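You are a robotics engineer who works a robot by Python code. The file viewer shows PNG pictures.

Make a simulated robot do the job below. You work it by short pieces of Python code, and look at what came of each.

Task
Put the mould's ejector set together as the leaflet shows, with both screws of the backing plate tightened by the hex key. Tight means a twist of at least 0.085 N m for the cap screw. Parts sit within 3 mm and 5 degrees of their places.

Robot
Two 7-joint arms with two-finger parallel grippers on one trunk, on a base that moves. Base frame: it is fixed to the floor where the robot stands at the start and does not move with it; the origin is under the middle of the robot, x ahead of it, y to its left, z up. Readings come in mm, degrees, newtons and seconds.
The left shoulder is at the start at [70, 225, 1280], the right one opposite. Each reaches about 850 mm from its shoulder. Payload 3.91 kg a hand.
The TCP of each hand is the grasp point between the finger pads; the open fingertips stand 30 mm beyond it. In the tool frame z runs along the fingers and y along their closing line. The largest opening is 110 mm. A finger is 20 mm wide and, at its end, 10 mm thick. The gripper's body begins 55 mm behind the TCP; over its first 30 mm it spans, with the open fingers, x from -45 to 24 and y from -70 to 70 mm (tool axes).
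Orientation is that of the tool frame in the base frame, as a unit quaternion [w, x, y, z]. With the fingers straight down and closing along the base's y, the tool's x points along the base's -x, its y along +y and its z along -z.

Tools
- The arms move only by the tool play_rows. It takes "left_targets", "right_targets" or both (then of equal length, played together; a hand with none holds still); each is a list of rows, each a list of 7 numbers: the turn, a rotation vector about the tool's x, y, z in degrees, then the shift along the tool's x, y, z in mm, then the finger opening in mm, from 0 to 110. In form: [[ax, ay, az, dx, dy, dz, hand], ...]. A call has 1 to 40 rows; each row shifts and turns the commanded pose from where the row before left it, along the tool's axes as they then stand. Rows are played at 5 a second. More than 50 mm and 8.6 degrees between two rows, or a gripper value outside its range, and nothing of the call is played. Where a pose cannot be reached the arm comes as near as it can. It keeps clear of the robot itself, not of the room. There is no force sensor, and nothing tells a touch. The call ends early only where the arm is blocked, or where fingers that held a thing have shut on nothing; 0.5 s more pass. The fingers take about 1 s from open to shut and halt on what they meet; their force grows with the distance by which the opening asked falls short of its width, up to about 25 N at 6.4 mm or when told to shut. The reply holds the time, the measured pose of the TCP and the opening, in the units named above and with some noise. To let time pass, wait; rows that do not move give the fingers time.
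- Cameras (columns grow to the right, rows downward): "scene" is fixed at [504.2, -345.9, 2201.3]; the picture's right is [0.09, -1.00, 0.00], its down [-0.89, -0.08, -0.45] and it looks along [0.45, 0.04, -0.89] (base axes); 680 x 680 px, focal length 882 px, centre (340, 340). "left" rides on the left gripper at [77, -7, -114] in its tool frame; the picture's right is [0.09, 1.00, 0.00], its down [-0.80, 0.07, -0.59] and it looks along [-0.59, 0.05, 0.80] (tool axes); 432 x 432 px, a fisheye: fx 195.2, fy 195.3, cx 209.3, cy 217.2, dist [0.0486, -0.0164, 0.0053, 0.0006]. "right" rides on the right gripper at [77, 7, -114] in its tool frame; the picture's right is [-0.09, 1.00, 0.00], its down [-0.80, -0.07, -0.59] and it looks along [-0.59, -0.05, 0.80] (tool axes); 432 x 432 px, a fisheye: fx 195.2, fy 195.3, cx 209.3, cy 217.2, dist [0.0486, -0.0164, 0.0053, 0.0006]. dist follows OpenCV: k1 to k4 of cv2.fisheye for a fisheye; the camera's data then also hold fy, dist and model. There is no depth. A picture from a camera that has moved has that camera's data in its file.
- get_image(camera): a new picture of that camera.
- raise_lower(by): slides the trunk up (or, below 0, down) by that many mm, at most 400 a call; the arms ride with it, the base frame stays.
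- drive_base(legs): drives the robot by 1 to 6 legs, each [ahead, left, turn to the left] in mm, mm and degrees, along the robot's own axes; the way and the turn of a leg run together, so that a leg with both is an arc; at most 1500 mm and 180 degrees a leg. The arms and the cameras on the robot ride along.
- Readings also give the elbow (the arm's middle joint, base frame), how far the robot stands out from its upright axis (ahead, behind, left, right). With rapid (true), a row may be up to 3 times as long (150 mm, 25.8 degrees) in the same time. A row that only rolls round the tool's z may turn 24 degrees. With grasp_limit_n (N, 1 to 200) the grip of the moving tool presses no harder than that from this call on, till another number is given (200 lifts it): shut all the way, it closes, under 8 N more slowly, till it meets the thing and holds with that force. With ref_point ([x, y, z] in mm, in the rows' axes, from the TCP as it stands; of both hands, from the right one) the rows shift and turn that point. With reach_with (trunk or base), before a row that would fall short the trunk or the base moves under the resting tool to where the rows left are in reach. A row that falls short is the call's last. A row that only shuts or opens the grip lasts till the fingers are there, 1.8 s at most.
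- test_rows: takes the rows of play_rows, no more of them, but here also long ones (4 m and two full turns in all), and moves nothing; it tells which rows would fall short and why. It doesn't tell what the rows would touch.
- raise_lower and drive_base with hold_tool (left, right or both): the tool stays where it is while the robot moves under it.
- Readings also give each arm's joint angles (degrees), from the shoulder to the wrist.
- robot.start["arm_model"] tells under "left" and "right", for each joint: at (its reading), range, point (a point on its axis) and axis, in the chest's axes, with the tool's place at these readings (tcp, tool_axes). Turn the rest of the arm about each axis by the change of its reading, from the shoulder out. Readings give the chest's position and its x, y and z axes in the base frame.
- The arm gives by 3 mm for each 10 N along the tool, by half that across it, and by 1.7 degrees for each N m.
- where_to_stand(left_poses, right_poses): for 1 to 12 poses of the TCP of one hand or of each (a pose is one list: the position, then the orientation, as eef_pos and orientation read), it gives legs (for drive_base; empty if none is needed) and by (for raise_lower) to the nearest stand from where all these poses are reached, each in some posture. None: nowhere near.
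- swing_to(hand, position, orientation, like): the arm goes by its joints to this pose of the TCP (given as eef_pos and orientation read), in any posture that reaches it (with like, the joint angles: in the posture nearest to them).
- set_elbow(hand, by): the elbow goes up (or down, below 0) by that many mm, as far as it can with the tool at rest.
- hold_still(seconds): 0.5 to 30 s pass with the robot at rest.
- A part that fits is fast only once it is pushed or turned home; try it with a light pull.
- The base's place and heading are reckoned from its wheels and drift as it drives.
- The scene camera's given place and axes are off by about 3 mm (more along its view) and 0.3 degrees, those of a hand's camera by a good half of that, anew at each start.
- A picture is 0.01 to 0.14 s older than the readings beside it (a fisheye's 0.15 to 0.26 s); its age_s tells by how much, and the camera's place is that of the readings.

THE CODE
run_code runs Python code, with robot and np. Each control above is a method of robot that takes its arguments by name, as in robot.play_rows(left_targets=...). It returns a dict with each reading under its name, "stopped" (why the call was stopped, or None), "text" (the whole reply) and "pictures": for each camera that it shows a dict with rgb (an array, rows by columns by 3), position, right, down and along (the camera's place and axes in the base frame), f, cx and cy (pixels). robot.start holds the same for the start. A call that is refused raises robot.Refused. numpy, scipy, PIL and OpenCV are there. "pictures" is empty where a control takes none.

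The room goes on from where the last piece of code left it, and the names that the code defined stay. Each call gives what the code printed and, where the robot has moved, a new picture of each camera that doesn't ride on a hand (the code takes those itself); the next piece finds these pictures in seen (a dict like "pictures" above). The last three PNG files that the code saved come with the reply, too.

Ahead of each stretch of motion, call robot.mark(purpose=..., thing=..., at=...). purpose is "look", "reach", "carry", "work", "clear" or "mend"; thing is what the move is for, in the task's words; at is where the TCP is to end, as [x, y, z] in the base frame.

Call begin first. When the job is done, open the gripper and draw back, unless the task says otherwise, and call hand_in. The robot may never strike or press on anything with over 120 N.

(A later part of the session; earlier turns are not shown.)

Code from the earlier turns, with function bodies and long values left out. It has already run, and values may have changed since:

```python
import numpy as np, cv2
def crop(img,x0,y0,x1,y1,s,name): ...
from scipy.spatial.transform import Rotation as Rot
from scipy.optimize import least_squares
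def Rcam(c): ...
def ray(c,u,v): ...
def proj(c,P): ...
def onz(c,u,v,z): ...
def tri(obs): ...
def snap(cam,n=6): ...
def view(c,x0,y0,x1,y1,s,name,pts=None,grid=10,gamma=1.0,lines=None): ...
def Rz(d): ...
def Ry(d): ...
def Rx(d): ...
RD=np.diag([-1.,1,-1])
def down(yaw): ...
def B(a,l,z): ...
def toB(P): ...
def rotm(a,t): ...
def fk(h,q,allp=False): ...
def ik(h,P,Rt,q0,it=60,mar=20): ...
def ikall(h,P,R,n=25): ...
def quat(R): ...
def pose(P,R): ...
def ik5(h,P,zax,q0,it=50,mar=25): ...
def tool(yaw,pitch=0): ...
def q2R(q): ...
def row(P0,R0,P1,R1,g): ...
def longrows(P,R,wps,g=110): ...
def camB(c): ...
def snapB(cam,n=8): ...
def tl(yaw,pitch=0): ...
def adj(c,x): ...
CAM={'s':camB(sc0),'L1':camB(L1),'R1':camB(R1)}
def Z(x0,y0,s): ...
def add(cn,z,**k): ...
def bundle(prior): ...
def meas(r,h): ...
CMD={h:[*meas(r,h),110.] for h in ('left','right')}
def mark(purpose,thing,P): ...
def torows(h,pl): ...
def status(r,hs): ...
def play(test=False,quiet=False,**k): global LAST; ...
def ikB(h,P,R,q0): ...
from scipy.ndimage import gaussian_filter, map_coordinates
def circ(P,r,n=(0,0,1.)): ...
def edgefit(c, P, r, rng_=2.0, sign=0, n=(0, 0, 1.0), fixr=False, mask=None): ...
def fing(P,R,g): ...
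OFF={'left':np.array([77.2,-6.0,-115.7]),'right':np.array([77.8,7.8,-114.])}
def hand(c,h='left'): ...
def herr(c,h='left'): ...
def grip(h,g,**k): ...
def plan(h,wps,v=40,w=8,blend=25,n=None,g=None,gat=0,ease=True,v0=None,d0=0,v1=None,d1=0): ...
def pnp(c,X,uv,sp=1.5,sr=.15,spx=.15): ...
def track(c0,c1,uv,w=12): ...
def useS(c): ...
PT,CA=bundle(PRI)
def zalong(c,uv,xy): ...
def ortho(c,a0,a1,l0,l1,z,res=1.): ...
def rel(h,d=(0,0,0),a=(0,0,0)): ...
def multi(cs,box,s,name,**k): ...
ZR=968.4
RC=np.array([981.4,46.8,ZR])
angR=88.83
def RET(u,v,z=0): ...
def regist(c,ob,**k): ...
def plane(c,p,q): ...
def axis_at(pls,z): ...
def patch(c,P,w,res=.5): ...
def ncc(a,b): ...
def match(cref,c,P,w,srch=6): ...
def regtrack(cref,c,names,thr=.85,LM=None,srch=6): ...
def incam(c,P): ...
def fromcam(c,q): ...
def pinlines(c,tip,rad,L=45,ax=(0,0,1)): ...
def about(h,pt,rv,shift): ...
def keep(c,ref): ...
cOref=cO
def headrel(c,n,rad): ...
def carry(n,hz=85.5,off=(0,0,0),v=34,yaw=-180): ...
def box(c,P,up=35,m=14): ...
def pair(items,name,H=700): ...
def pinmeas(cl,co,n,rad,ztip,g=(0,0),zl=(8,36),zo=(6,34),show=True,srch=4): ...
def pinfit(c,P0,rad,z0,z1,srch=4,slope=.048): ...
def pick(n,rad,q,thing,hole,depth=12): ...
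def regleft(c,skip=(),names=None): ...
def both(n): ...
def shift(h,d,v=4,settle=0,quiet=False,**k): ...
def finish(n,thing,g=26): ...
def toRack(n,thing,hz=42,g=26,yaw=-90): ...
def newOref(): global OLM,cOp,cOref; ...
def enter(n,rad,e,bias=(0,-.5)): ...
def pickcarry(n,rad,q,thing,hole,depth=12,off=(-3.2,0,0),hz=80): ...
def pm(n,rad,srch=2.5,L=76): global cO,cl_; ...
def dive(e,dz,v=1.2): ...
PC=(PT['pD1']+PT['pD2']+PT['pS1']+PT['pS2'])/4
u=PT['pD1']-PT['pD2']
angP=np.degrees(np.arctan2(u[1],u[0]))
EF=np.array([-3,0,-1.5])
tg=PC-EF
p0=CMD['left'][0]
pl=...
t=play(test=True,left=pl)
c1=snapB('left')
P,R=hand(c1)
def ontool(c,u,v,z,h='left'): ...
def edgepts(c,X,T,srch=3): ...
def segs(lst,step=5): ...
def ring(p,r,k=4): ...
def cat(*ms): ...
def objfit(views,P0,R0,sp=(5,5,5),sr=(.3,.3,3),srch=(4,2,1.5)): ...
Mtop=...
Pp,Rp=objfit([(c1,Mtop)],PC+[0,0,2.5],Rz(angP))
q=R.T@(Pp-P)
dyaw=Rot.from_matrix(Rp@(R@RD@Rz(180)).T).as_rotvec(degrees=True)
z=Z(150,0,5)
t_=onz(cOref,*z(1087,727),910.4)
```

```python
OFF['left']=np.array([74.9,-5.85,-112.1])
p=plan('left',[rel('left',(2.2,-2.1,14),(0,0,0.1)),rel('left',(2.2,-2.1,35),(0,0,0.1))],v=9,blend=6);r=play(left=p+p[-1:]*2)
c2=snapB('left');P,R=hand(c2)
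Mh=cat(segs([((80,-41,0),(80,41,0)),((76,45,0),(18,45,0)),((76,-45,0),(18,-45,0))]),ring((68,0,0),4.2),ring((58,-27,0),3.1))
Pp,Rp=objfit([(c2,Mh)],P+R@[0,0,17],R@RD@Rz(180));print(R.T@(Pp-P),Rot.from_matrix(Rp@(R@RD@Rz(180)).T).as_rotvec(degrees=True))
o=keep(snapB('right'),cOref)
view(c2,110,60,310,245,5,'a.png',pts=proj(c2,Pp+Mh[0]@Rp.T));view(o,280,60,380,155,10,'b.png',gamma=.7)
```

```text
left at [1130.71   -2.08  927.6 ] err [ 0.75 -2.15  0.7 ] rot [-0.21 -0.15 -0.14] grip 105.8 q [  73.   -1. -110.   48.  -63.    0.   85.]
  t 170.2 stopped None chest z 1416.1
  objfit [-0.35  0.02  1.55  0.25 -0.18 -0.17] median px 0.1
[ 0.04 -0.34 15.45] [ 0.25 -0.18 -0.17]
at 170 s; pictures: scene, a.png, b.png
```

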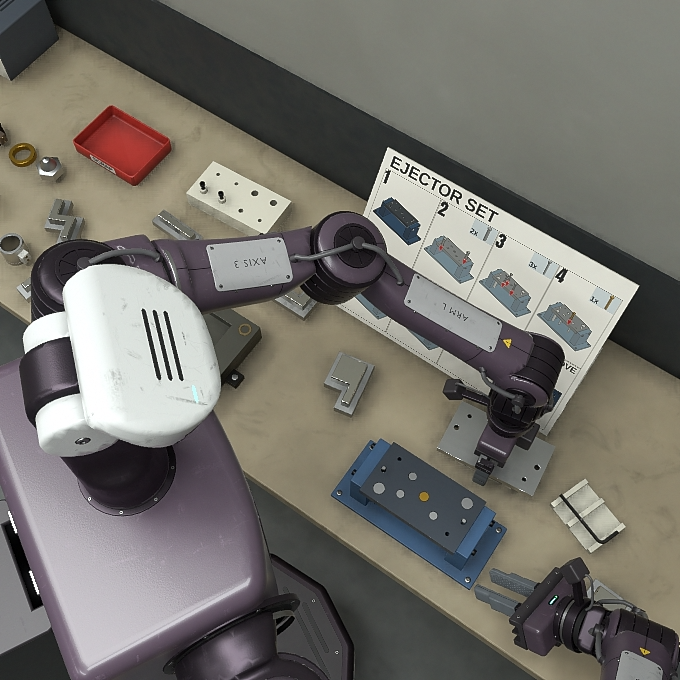

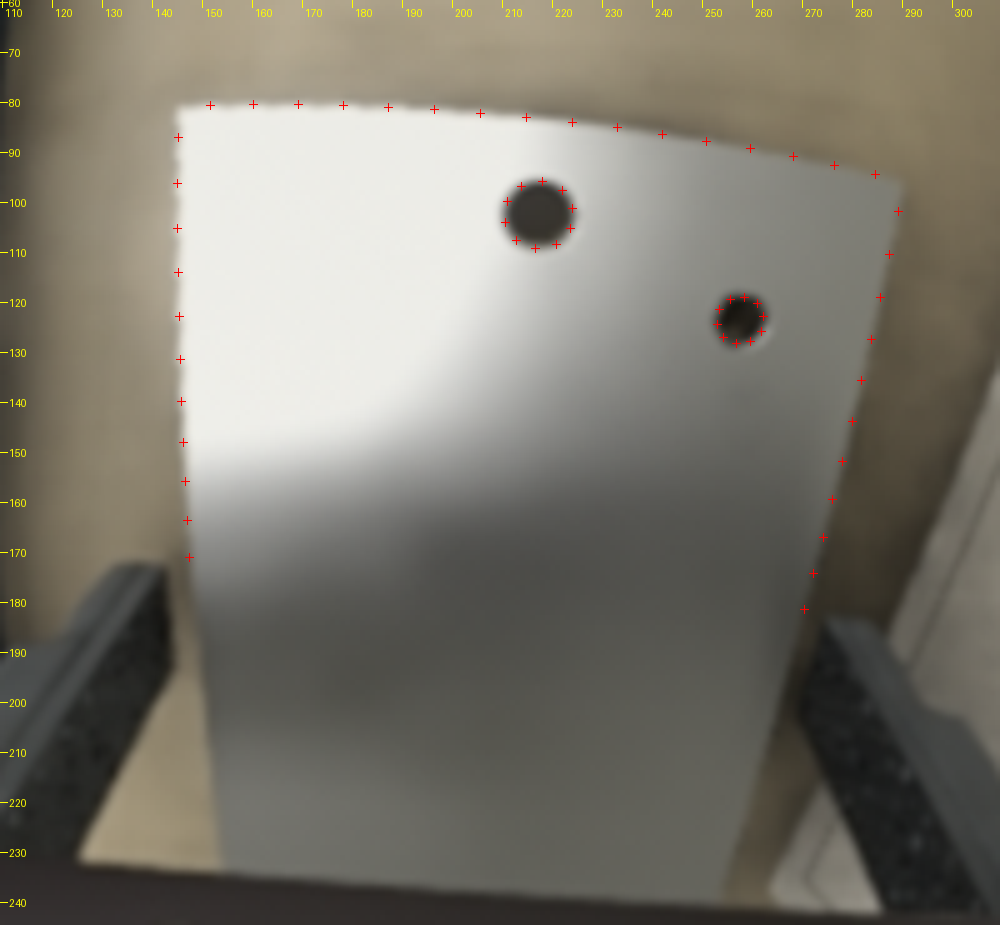

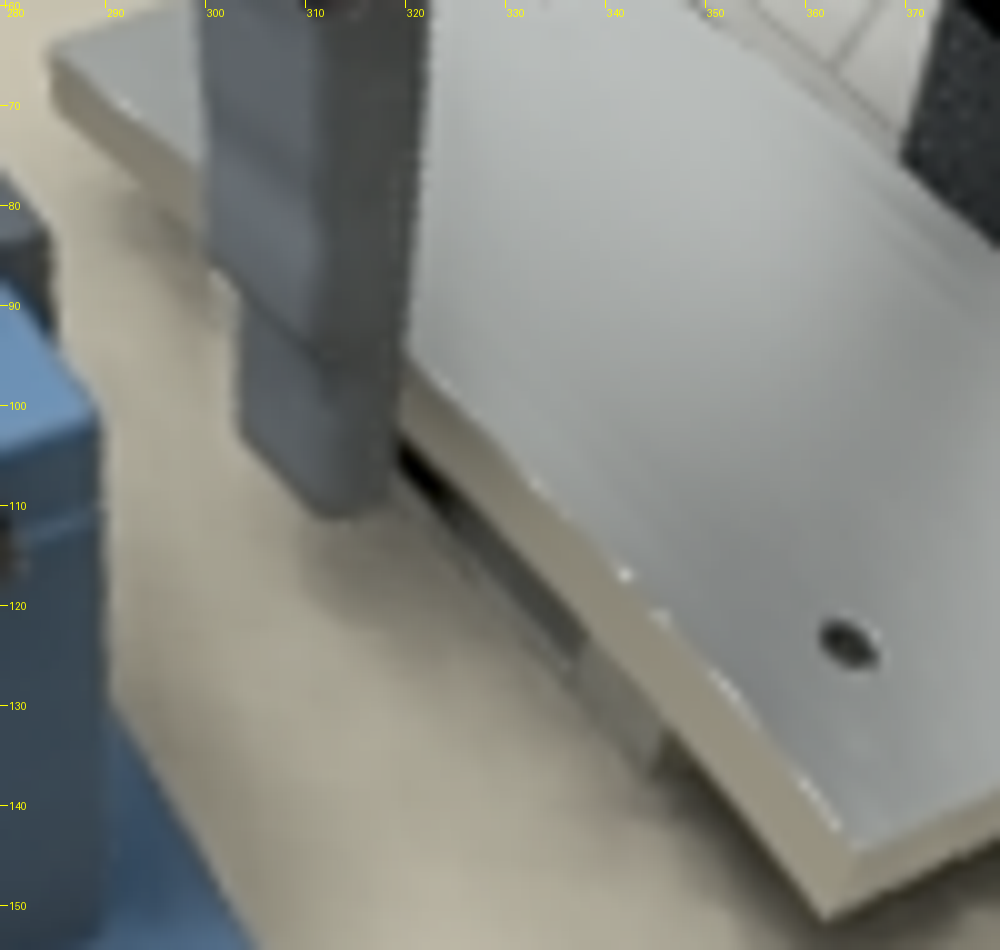

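```python
def inhand(c):
    P,R=hand(c);Pp,Rp=objfit([(c,Mh)],P+R@[0,0,16],R@RD@Rz(180),sr=(2,2,3));print('  plate in tool',R.T@(Pp-P),Rot.from_matrix(Rp@(R@RD@Rz(180)).T).as_rotvec(degrees=True));return Pp,Rp
r=grip('left',0);c3=snapB('left');inhand(c3);o1=snapB('right');assert 86<r['left_grip_width']<91
mark('carry','backing plate onto the dowels',RC+[0,0,28])
r=shift('left',[0,0,14],v=4,settle=2);c4=snapB('left');inhand(c4);o2=snapB('right')
multi([o1,o2],(275,40,410,160),5.5,'b.png',gamma=.7);multi([c3,c4],(120,60,300,245),4,'a.png')
```

```text
left at [1131.76   -2.29  927.8 ] err [ 1.79 -2.36  0.9 ] rot [-0.1   0.05 -0.14] grip 90.0 q [  73.   -1. -110.   47.  -64.    0.   85.]
  t 171.5 stopped None chest z 1416.1
  objfit [-0.03  0.52  0.05  0.58 -0.37 -0.18] median px 0.11
  plate in tool [ 0.52  0.02 15.95] [ 0.58 -0.37 -0.18]
left at [1130.39   -1.92  942.1 ] err [ 0.43 -1.98  1.2 ] rot [0.   0.   0.02] grip 90.0 q [  74.    1. -109.   51.  -65.   -1.   87.]
  t 173.7 stopped None chest z 1415.8
  objfit [ 0.02  0.53 -0.13  0.74 -0.25 -0.16] median px 0.12
  plate in tool [ 0.53  0.07 16.13] [ 0.74 -0.25 -0.16]
at 174 s; pictures: scene, b.png, a.png
```

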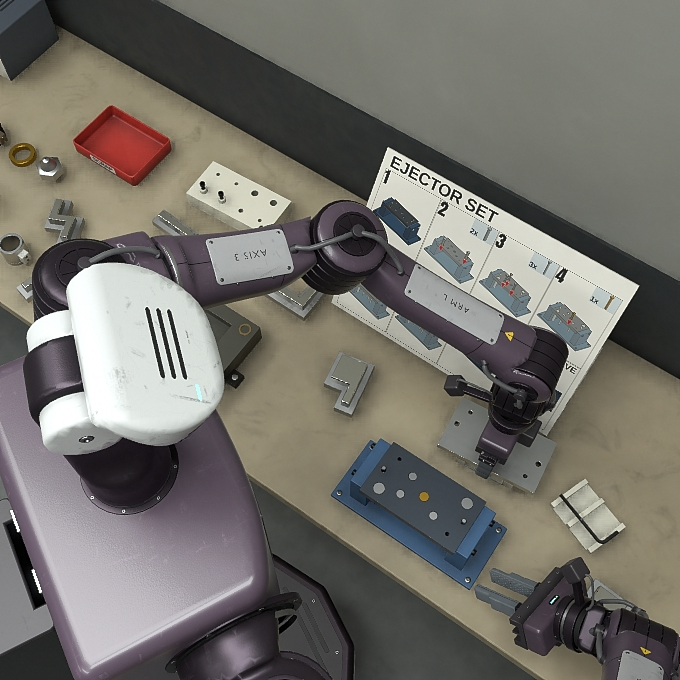

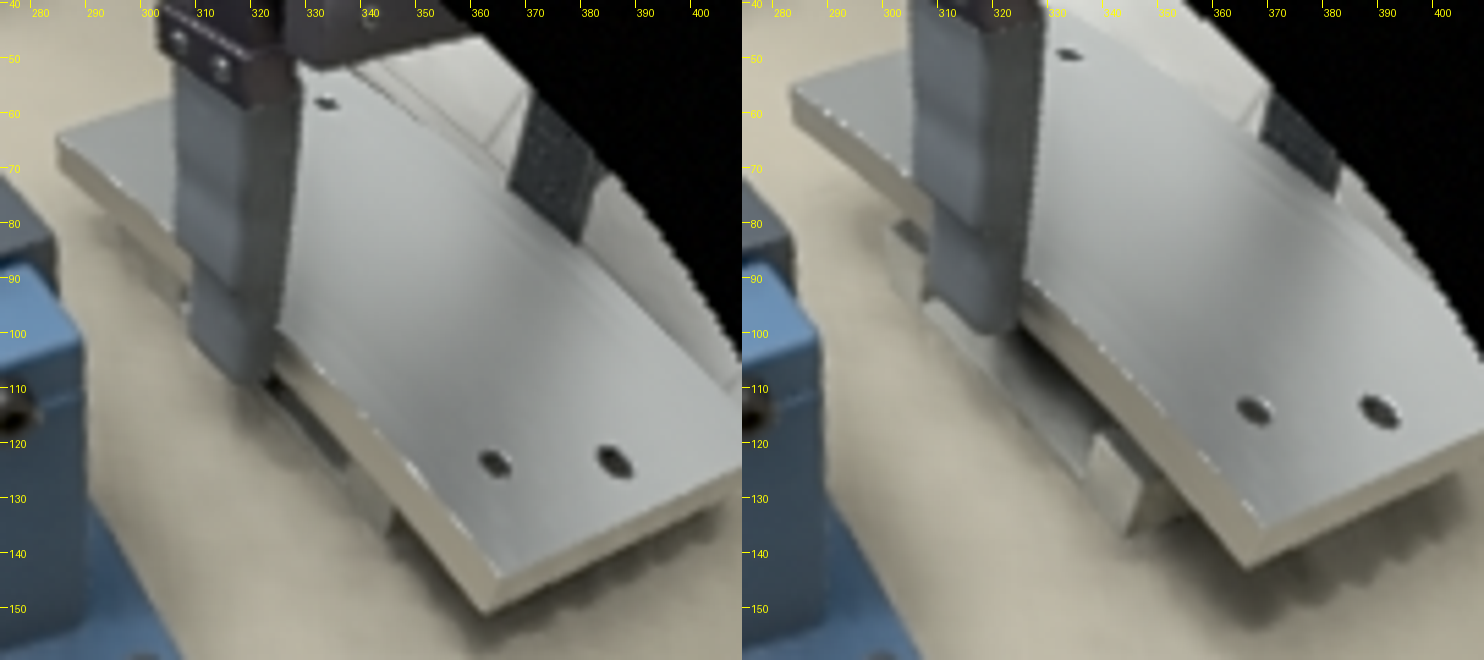

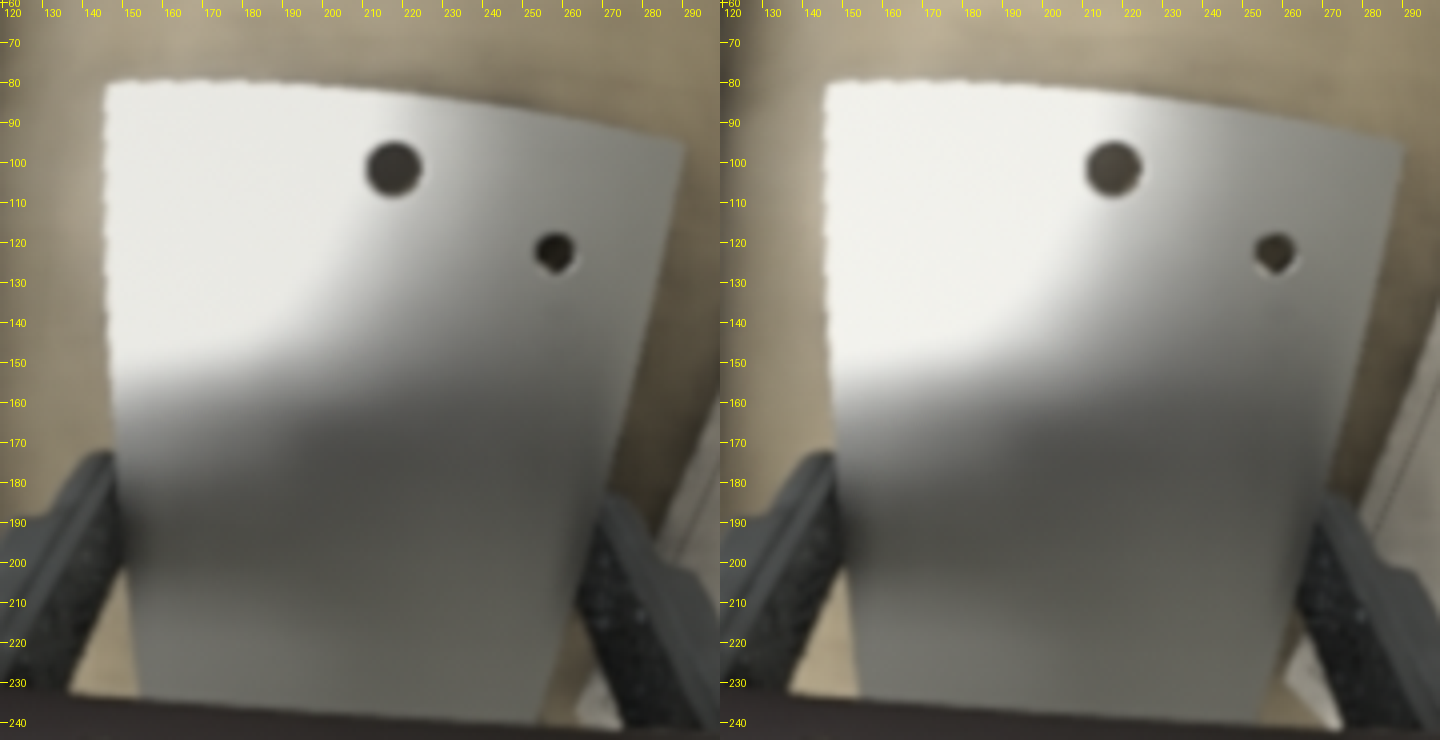

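```python
p0=CMD['left'][0];tg=RC+[2,.8,42.5]
pl=plan('left',[([p0[0]-4,p0[1],1026],None),([tg[0],tg[1],1026],tl(angR-180)),(tg,None)],v=16,blend=25,v0=6,d0=3,v1=3.5,d1=6)
t=play(test=True,left=pl);assert 'every row' in t,t
r=play(left=pl+pl[-1:]*2)
c5=snapB('left');inhand(c5);herr(c5);o=keep(snapB('right'),cOref)
view(c5,120,20,320,200,6,'a.png',gamma=.8);view(o,140,0,330,215,5.5,'b.png',gamma=.7);view(cOref,140,0,330,215,5.5,'c.png',gamma=.7)
```

```text
left at [ 984.93   48.26 1011.  ] err [1.53 0.66 0.1 ] rot [ 0.   0.  -0.1] grip 90.0 q [  85.    9. -111.   97.  -69.   -8.  115.]
  t 178.4 stopped None chest z 1415.6
  objfit [-0.08  0.51 -0.06  0.62 -0.42 -0.29] median px 0.11
  plate in tool [ 0.51 -0.09 16.05] [ 0.62 -0.42 -0.29]
 hand(cam) [ 981.7    49.78 1016.15] minus cmd [-1.7   2.18  5.25] rot [-0.2   0.13 -0.06]
at 178 s; pictures: scene, a.png, b.png, c.png
```

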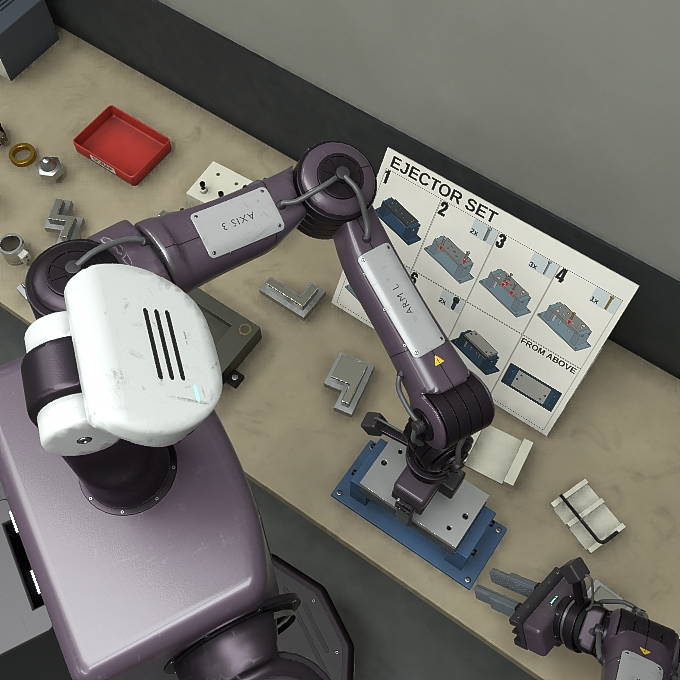

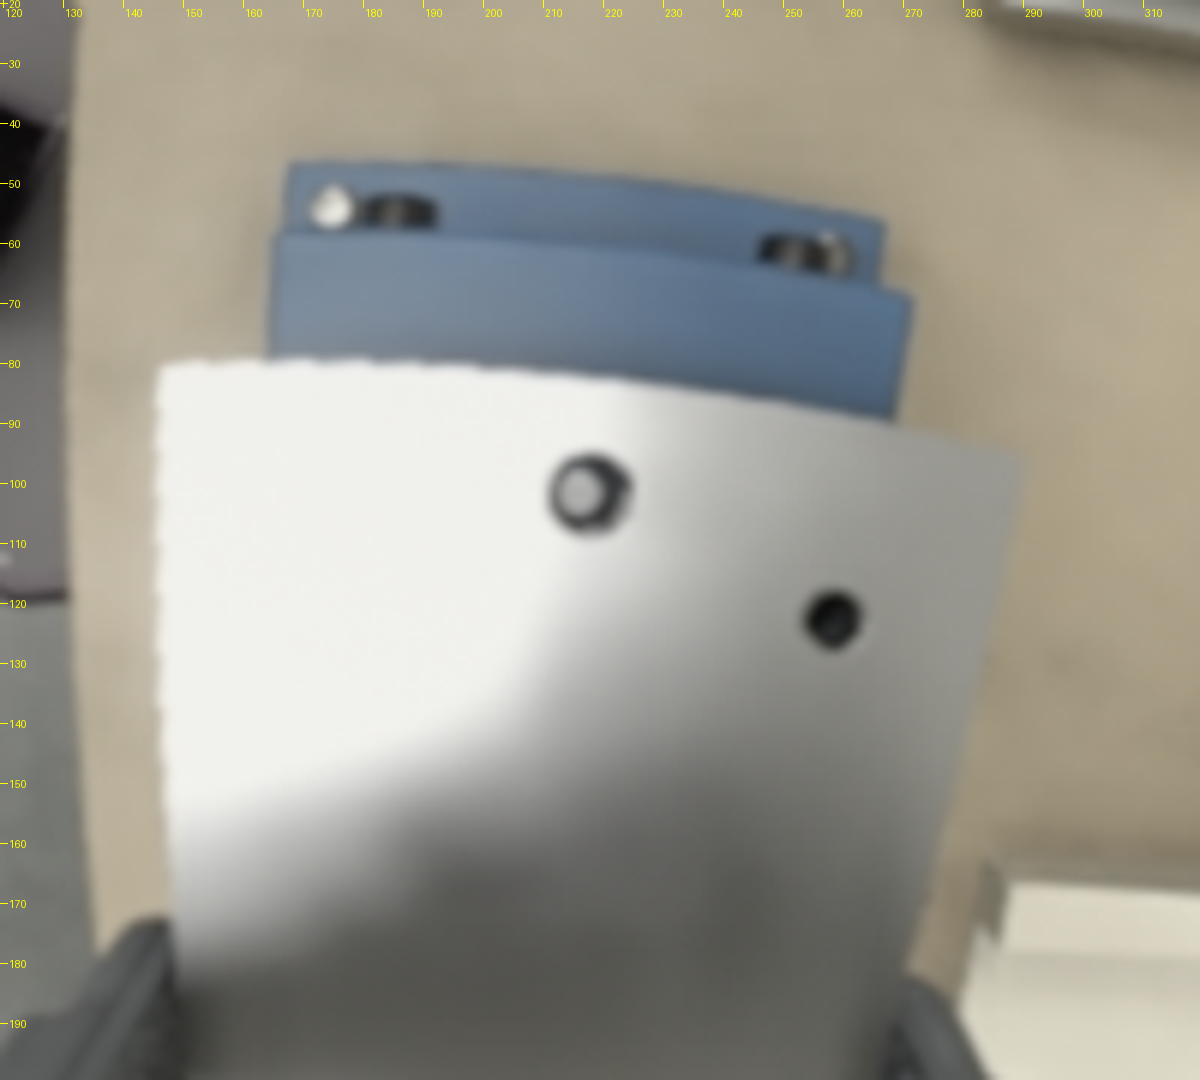

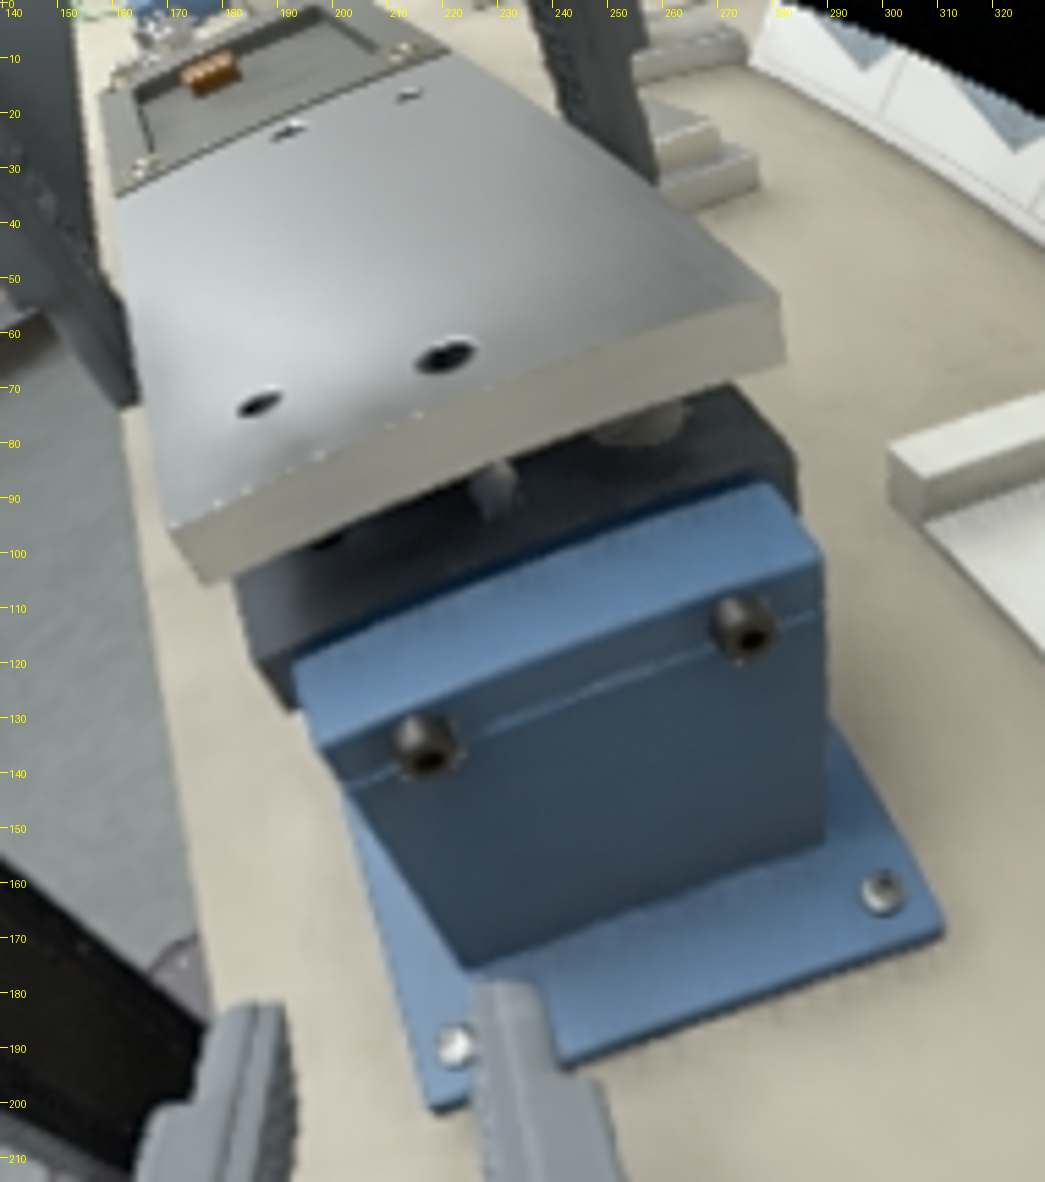

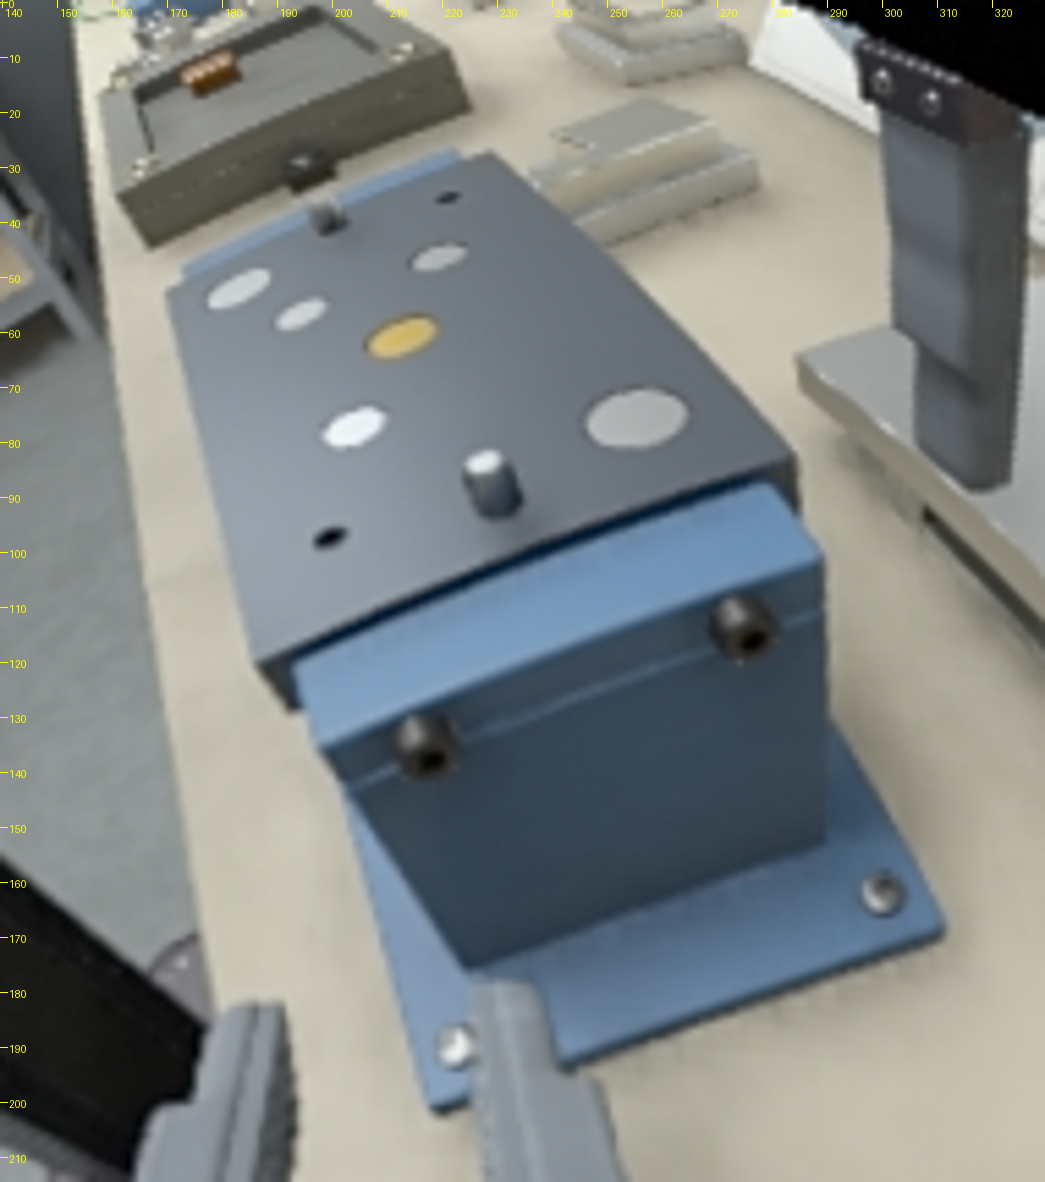

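```python
cO0=cOref
def onl(c,u,v,l): d=ray(c,u,v);return c['position']+d*(l-c['position'][1])/d[1]
OF=np.array([onl(cO0,217,135,-56),onl(cO0,275,113,-57),onz(cO0,300,161.5,888),onl(cO0,225,175,-52),onl(cO0,289,152,-53),onz(cO0,311,169,885),onz(cO0,218.5,201,885),onl(cO0,289,100,-53),onl(cO0,198,136,-52),onz(cO0,178,13,915),onz(cO0,277,31,890)])
def regobs(c=None):
    c=keep(c or snapB('right'),cO0);uv=track(cO0,c,proj(cO0,OF),6);c2,e=pnp(c,OF,uv,sp=2,sr=.2);print('  obs rms',round(e,2),c2['position']-cO0['position']);return c2
Mret=segs([((-80,-41,0),(-80,41,0)),((76,45,0),(-76,45,0)),((76,-45,0),(-76,-45,0))])
Pr,Rr=objfit([(cO0,Mret)],RC,Rz(angR),sp=(3,3,.3),sr=(.1,.1,2));print('retainer by edges',Pr-RC)
Mo=cat(segs([((80,-41,0),(80,41,0)),((76,45,0),(-76,45,0)),((76,-45,0),(-76,-45,0)),((-80,-41,-12),(-80,41,-12))]),segs([((-80,45,-2),(-80,45,-10)),((-80,-45,-2),(-80,-45,-10))],2),ring((-68,0,0),4.3),ring((-58,27,0),3.2))
def platemeas(zg):
    global c5,o
    c5=snapB('left');o=regobs()
    Po,Ro=objfit([(o,Mo)],RC+[0,0,zg],Rz(angR),sr=(.5,.5,2));ends=[Po+Ro@[u,0,-12]-RET(u,0) for u in (68,-68)];print('  observer: left end',ends[0],'right end',ends[1])
    Pp,Rp=inhand(c5);h_=edgefit(c5,Pp+Rp@[68,0,0],4.3,rng_=1,sign=1)[0];gap=Po[2]-ZR-8.6
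    d_,rr,_=edgefit(c5,onz(c5,*proj(c5,h_),h_[2]-gap),2.8,rng_=1.5,sign=-1);print('  left cam: hole - dowel',(h_-d_)[:2],'dowel top r',round(rr,2))
    pair([(c5,(200,85,235,120),dict(pts=proj(c5,[h_,d_,h_-[0,0,gap]]),gamma=1)),(o,(150,0,300,130),dict(pts=proj(o,Po+Mo[0]@Ro.T)))],'a.png');return ends,h_-d_
ends,dl=platemeas(26)
```

```text
objfit [ 0.75 -3.38  0.64 -0.04  3.09 -0.07] median px 0.1
retainer by edges [ 0.75 -3.38  0.64]
  obs rms 0.19 [ 0.43  0.6  -1.35]
  objfit [ 0.73  1.95  0.67  0.06  0.11 -0.12] median px 0.06
  observer: left end [ 0.84  1.96 14.73] right end [ 0.57  1.96 14.61]
  objfit [-0.11  0.51 -0.25  0.86 -0.47 -0.31] median px 0.11
  plate in tool [ 0.51 -0.12 16.25] [ 0.86 -0.47 -0.31]
  left cam: hole - dowel [0.35 0.91] dowel top r 2.49
at 178 s; pictures: a.png
```

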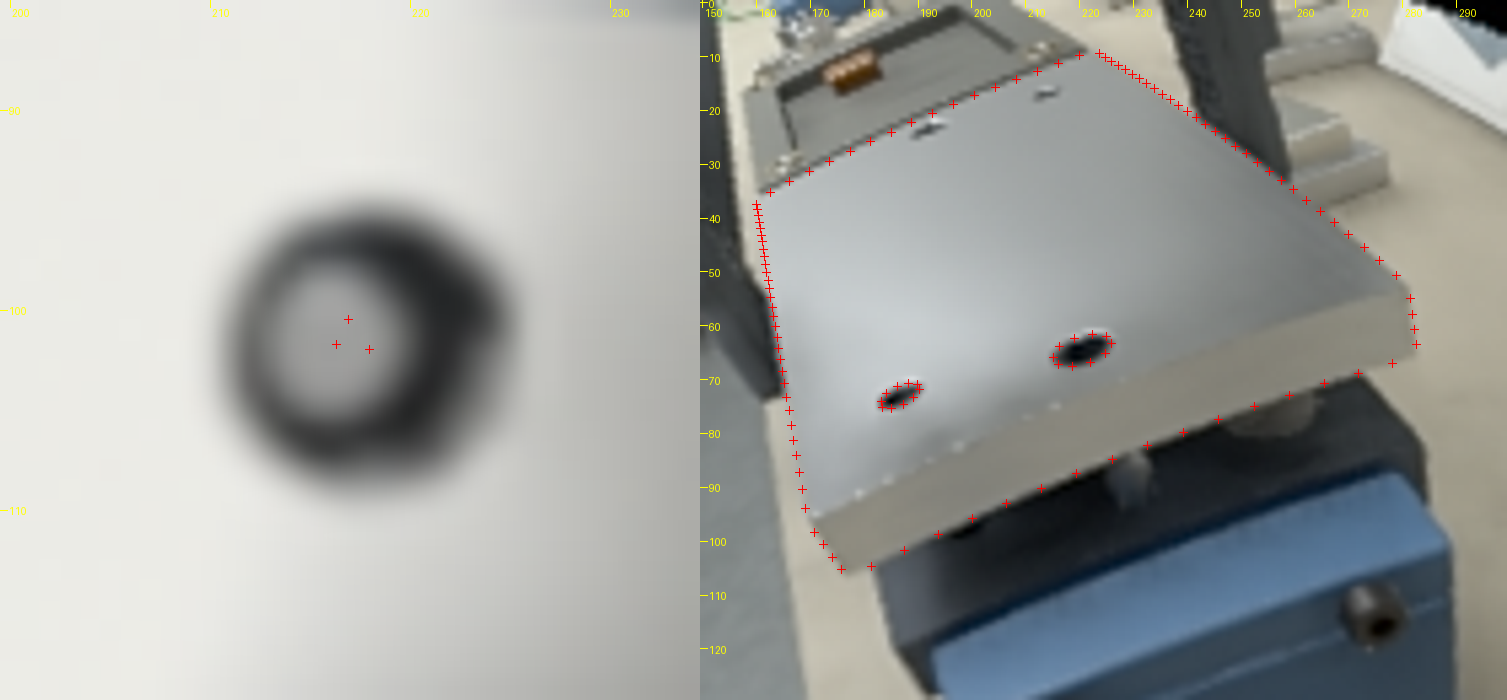

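```python
r=shift('left',[-.5,-1.0,-5.3],v=1.8,settle=2);ends,dl=platemeas(21.3)
if np.hypot(*dl[:2])<1.1 and abs(ends[0][0]-ends[1][0])<.8:
    r=dive(dl,5.5,v=1.3);ends,dl=platemeas(16)
```

```text
left at [ 982.9    45.96 1008.  ] err [-0.   -0.64  2.4 ] rot [-0.06 -0.1  -0.1 ] grip 90.0 q [  84.    9. -111.   96.  -69.   -8.  114.]
  t 180.6 stopped None chest z 1415.6
  obs rms 0.1 [ 0.51  0.28 -0.82]
  objfit [-0.07  0.1   1.07  0.08  0.12 -0.1 ] median px 0.09
  observer: left end [ 0.02  0.11 10.46] right end [-0.21  0.12 10.28]
  objfit [-0.12  0.51 -0.16  0.68 -0.59 -0.29] median px 0.1
  plate in tool [ 0.51 -0.13 16.16] [ 0.68 -0.59 -0.29]
  left cam: hole - dowel [-0.2  -0.14] dowel top r 2.62
left at [ 983.42   47.06 1002.8 ] err [0.33 0.32 2.7 ] rot [-0.06 -0.1   0.  ] grip 90.0 q [  84.    8. -111.   95.  -68.   -9.  114.]
  t 182.1 stopped None chest z 1415.7
  obs rms 0.09 [ 0.48  0.25 -0.57]
  objfit [ 0.26  0.26  1.27  0.29  0.21 -0.03] median px 0.09
  observer: left end [0.25 0.32 5.62] right end [0.19 0.32 4.93]
  objfit [-0.03  0.5  -0.19  0.82 -0.35 -0.27] median px 0.11
  plate in tool [ 0.5  -0.04 16.19] [ 0.82 -0.35 -0.27]
  left cam: hole - dowel [-0.03 -0.  ] dowel top r 2.69
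at 182 s; pictures: scene, a.png
```

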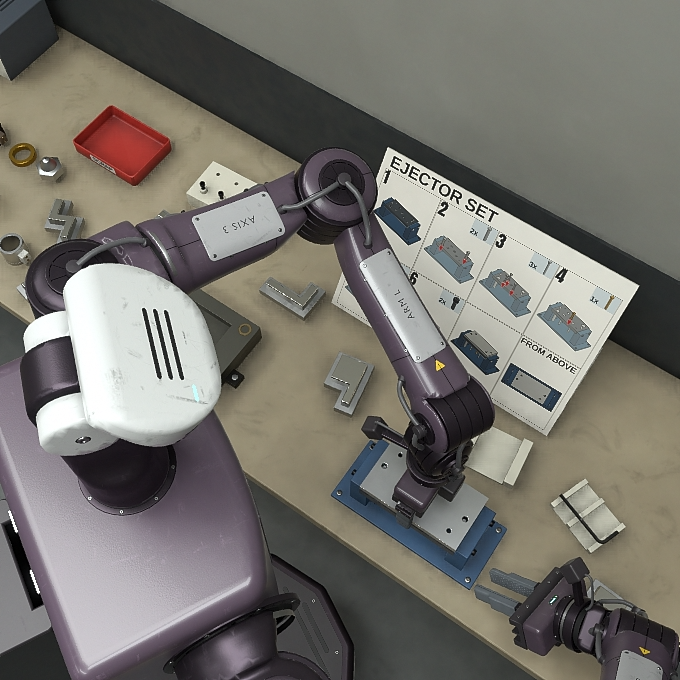

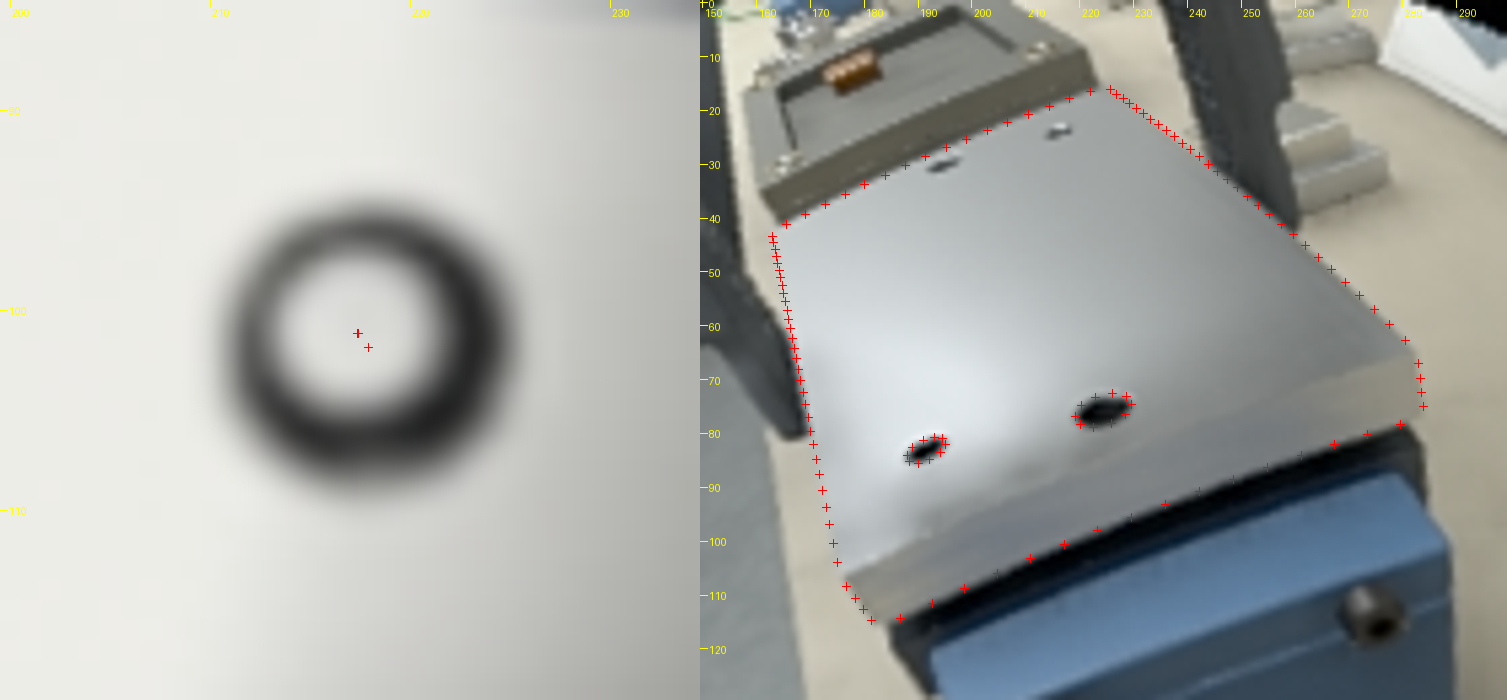

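```python
r=shift('left',[0,0,-7],v=1.6,settle=1);ends,dl=platemeas(12.5)
assert max(ends[0][2],ends[1][2])<3
mark('clear','backing plate',CMD['left'][0]+[0,0,35])
r=grip('left',104);ends,dl=platemeas(12)
```

```text
left at [983.16  46.11 999.9 ] err [ 0.06 -0.64  6.8 ] rot [ 0.   0.  -0.1] grip 90.0 q [  83.    8. -111.   94.  -68.   -9.  113.]
  t 183.6 stopped None chest z 1416.7
  obs rms 0.22 [ 0.15  1.01 -0.67]
  objfit [ 0.07  0.53  0.87  0.21  0.2  -0.08] median px 0.09
  observer: left end [0.12 0.57 1.62] right end [-0.07  0.57  1.12]
  objfit [-0.04  0.49 -0.26  0.92 -0.36 -0.29] median px 0.11
  plate in tool [ 0.49 -0.05 16.26] [ 0.92 -0.36 -0.29]
  left cam: hole - dowel [-0.09 -0.11] dowel top r 2.74
left at [982.73  44.83 994.5 ] err [-0.37 -1.91  1.4 ] rot [ 0.   0.  -0.1] grip 103.8 q [  83.    8. -112.   94.  -68.   -9.  113.]
  t 184.7 stopped None chest z 1413.9
  obs rms 0.13 [ 0.32 -0.61 -1.23]
  objfit [-0.19  0.55 -0.61  0.1   0.11 -0.15] median px 0.1
  observer: left end [-0.03  0.56 -0.5 ] right end [-0.4   0.57 -0.73]
  objfit [-0.46  3.43  2.59  0.59 -0.2  -0.18] median px 0.12
  plate in tool [ 3.41 -0.53 13.4 ] [ 0.59 -0.2  -0.18]
  left cam: hole - dowel [-0.19  0.03] dowel top r 2.77
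at 185 s; pictures: scene, a.png
```

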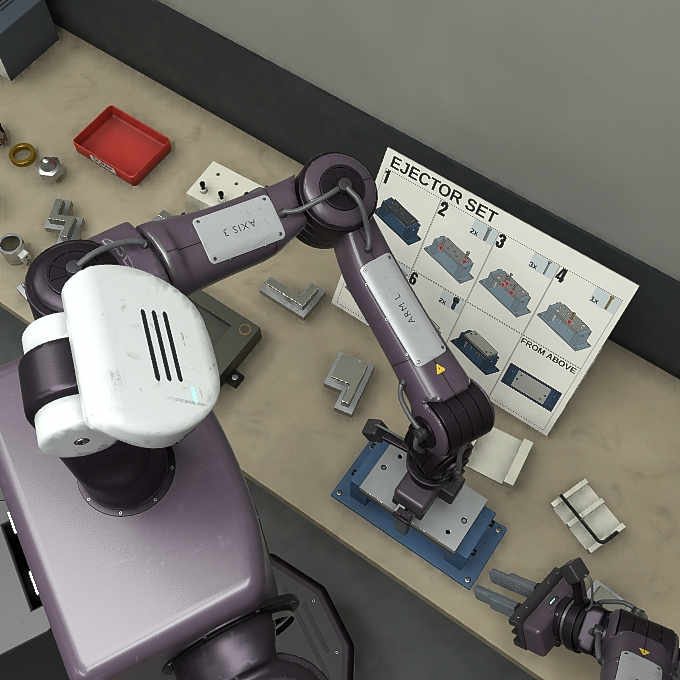

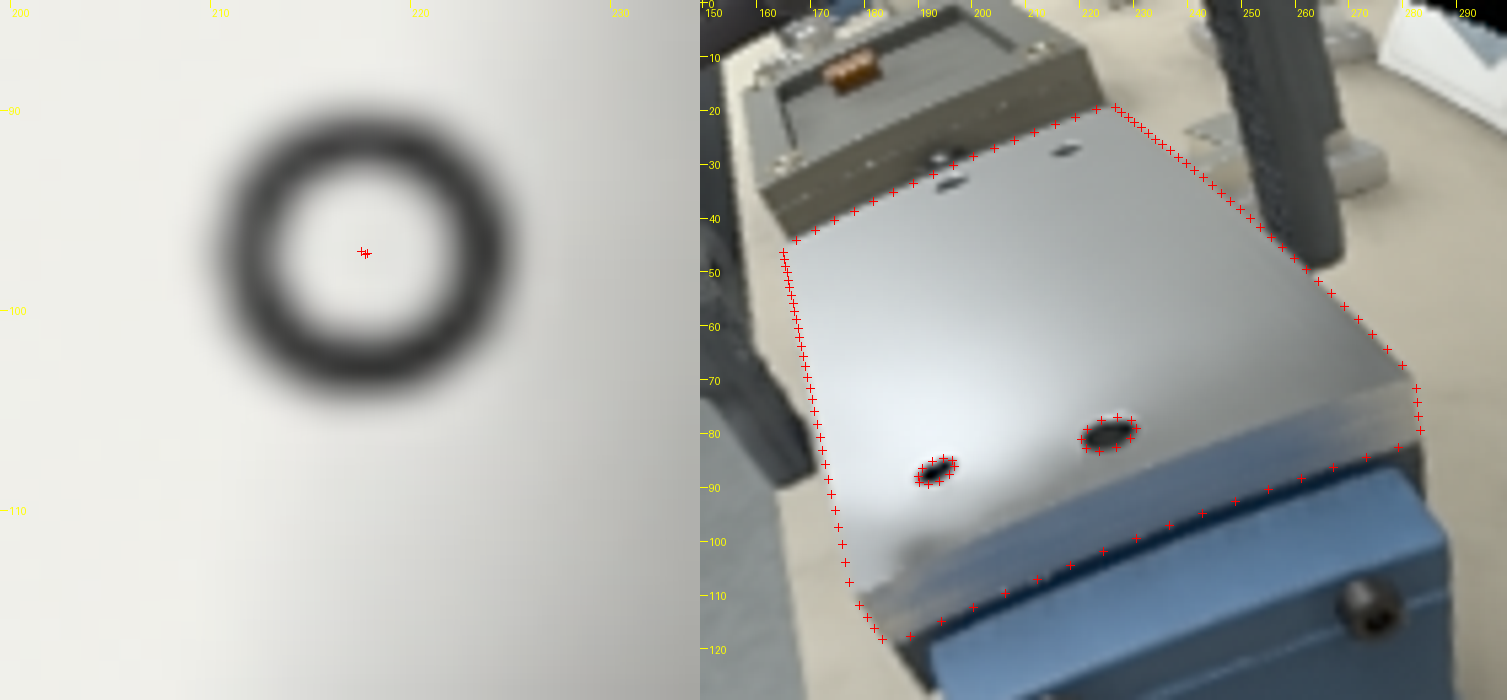

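```python
EL=np.array([-1.6,.6,2.9])
r=toRack('s2','first cap screw in the rack',g=24,hz=40)
c1=snapB('left');herr(c1);cO1=regobs()
# rack landmarks: empty holes on the rack's top
for n,rad in dict(e1=3.1,e2=3.1,r1=6,br=4).items():
    try: print(n,edgefit(c1,np.r_[PT[n][:2],916],rad,rng_=3,sign=1),PT[n])
    except Exception as ex: print(n,ex)
view(c1,180,100,280,215,9,'a.png',gamma=.55,pts=proj(c1,[PT['s1'],PT['s2']]));view(cO1,150,10,300,135,8,'b.png',gamma=.8)
```

```text
left at [1265.34  630.76  976.7 ] err [ 2.99 -1.39  0.68] rot [-0.21 -0.14  0.01] grip 24.3 q [  82.   82. -120.   67.  -54.   13.   18.]
  t 189.9 stopped None chest z 1416.9
 hand(cam) [1262.37  633.46  979.37] minus cmd [0.02 1.31 3.36] rot [-0.2  -0.14  0.08]
  obs rms 0.25 [0.87 2.15 0.25]
e1 (array([1304.  ,  672.05,  916.  ]), np.float64(3.049622247112069), np.float64(0.05249378385691184)) [1303.51  674.38  952.32]
e2 (array([1305.35,  631.81,  916.  ]), np.float64(3.0046040352422927), np.float64(0.09319633265788192)) [1305.11  634.26  952.  ]
r1 (array([1306.99,  593.38,  916.  ]), np.float64(7.535119459211611), np.float64(0.05284142441476486)) [1306.68  594.06  952.12]
br (array([1262.66,  590.1 ,  916.  ]), np.float64(3.8381170336955717), np.float64(0.05480946653494302)) [1262.37  592.39  952.25]
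at 190 s; pictures: scene, a.png, b.png
```

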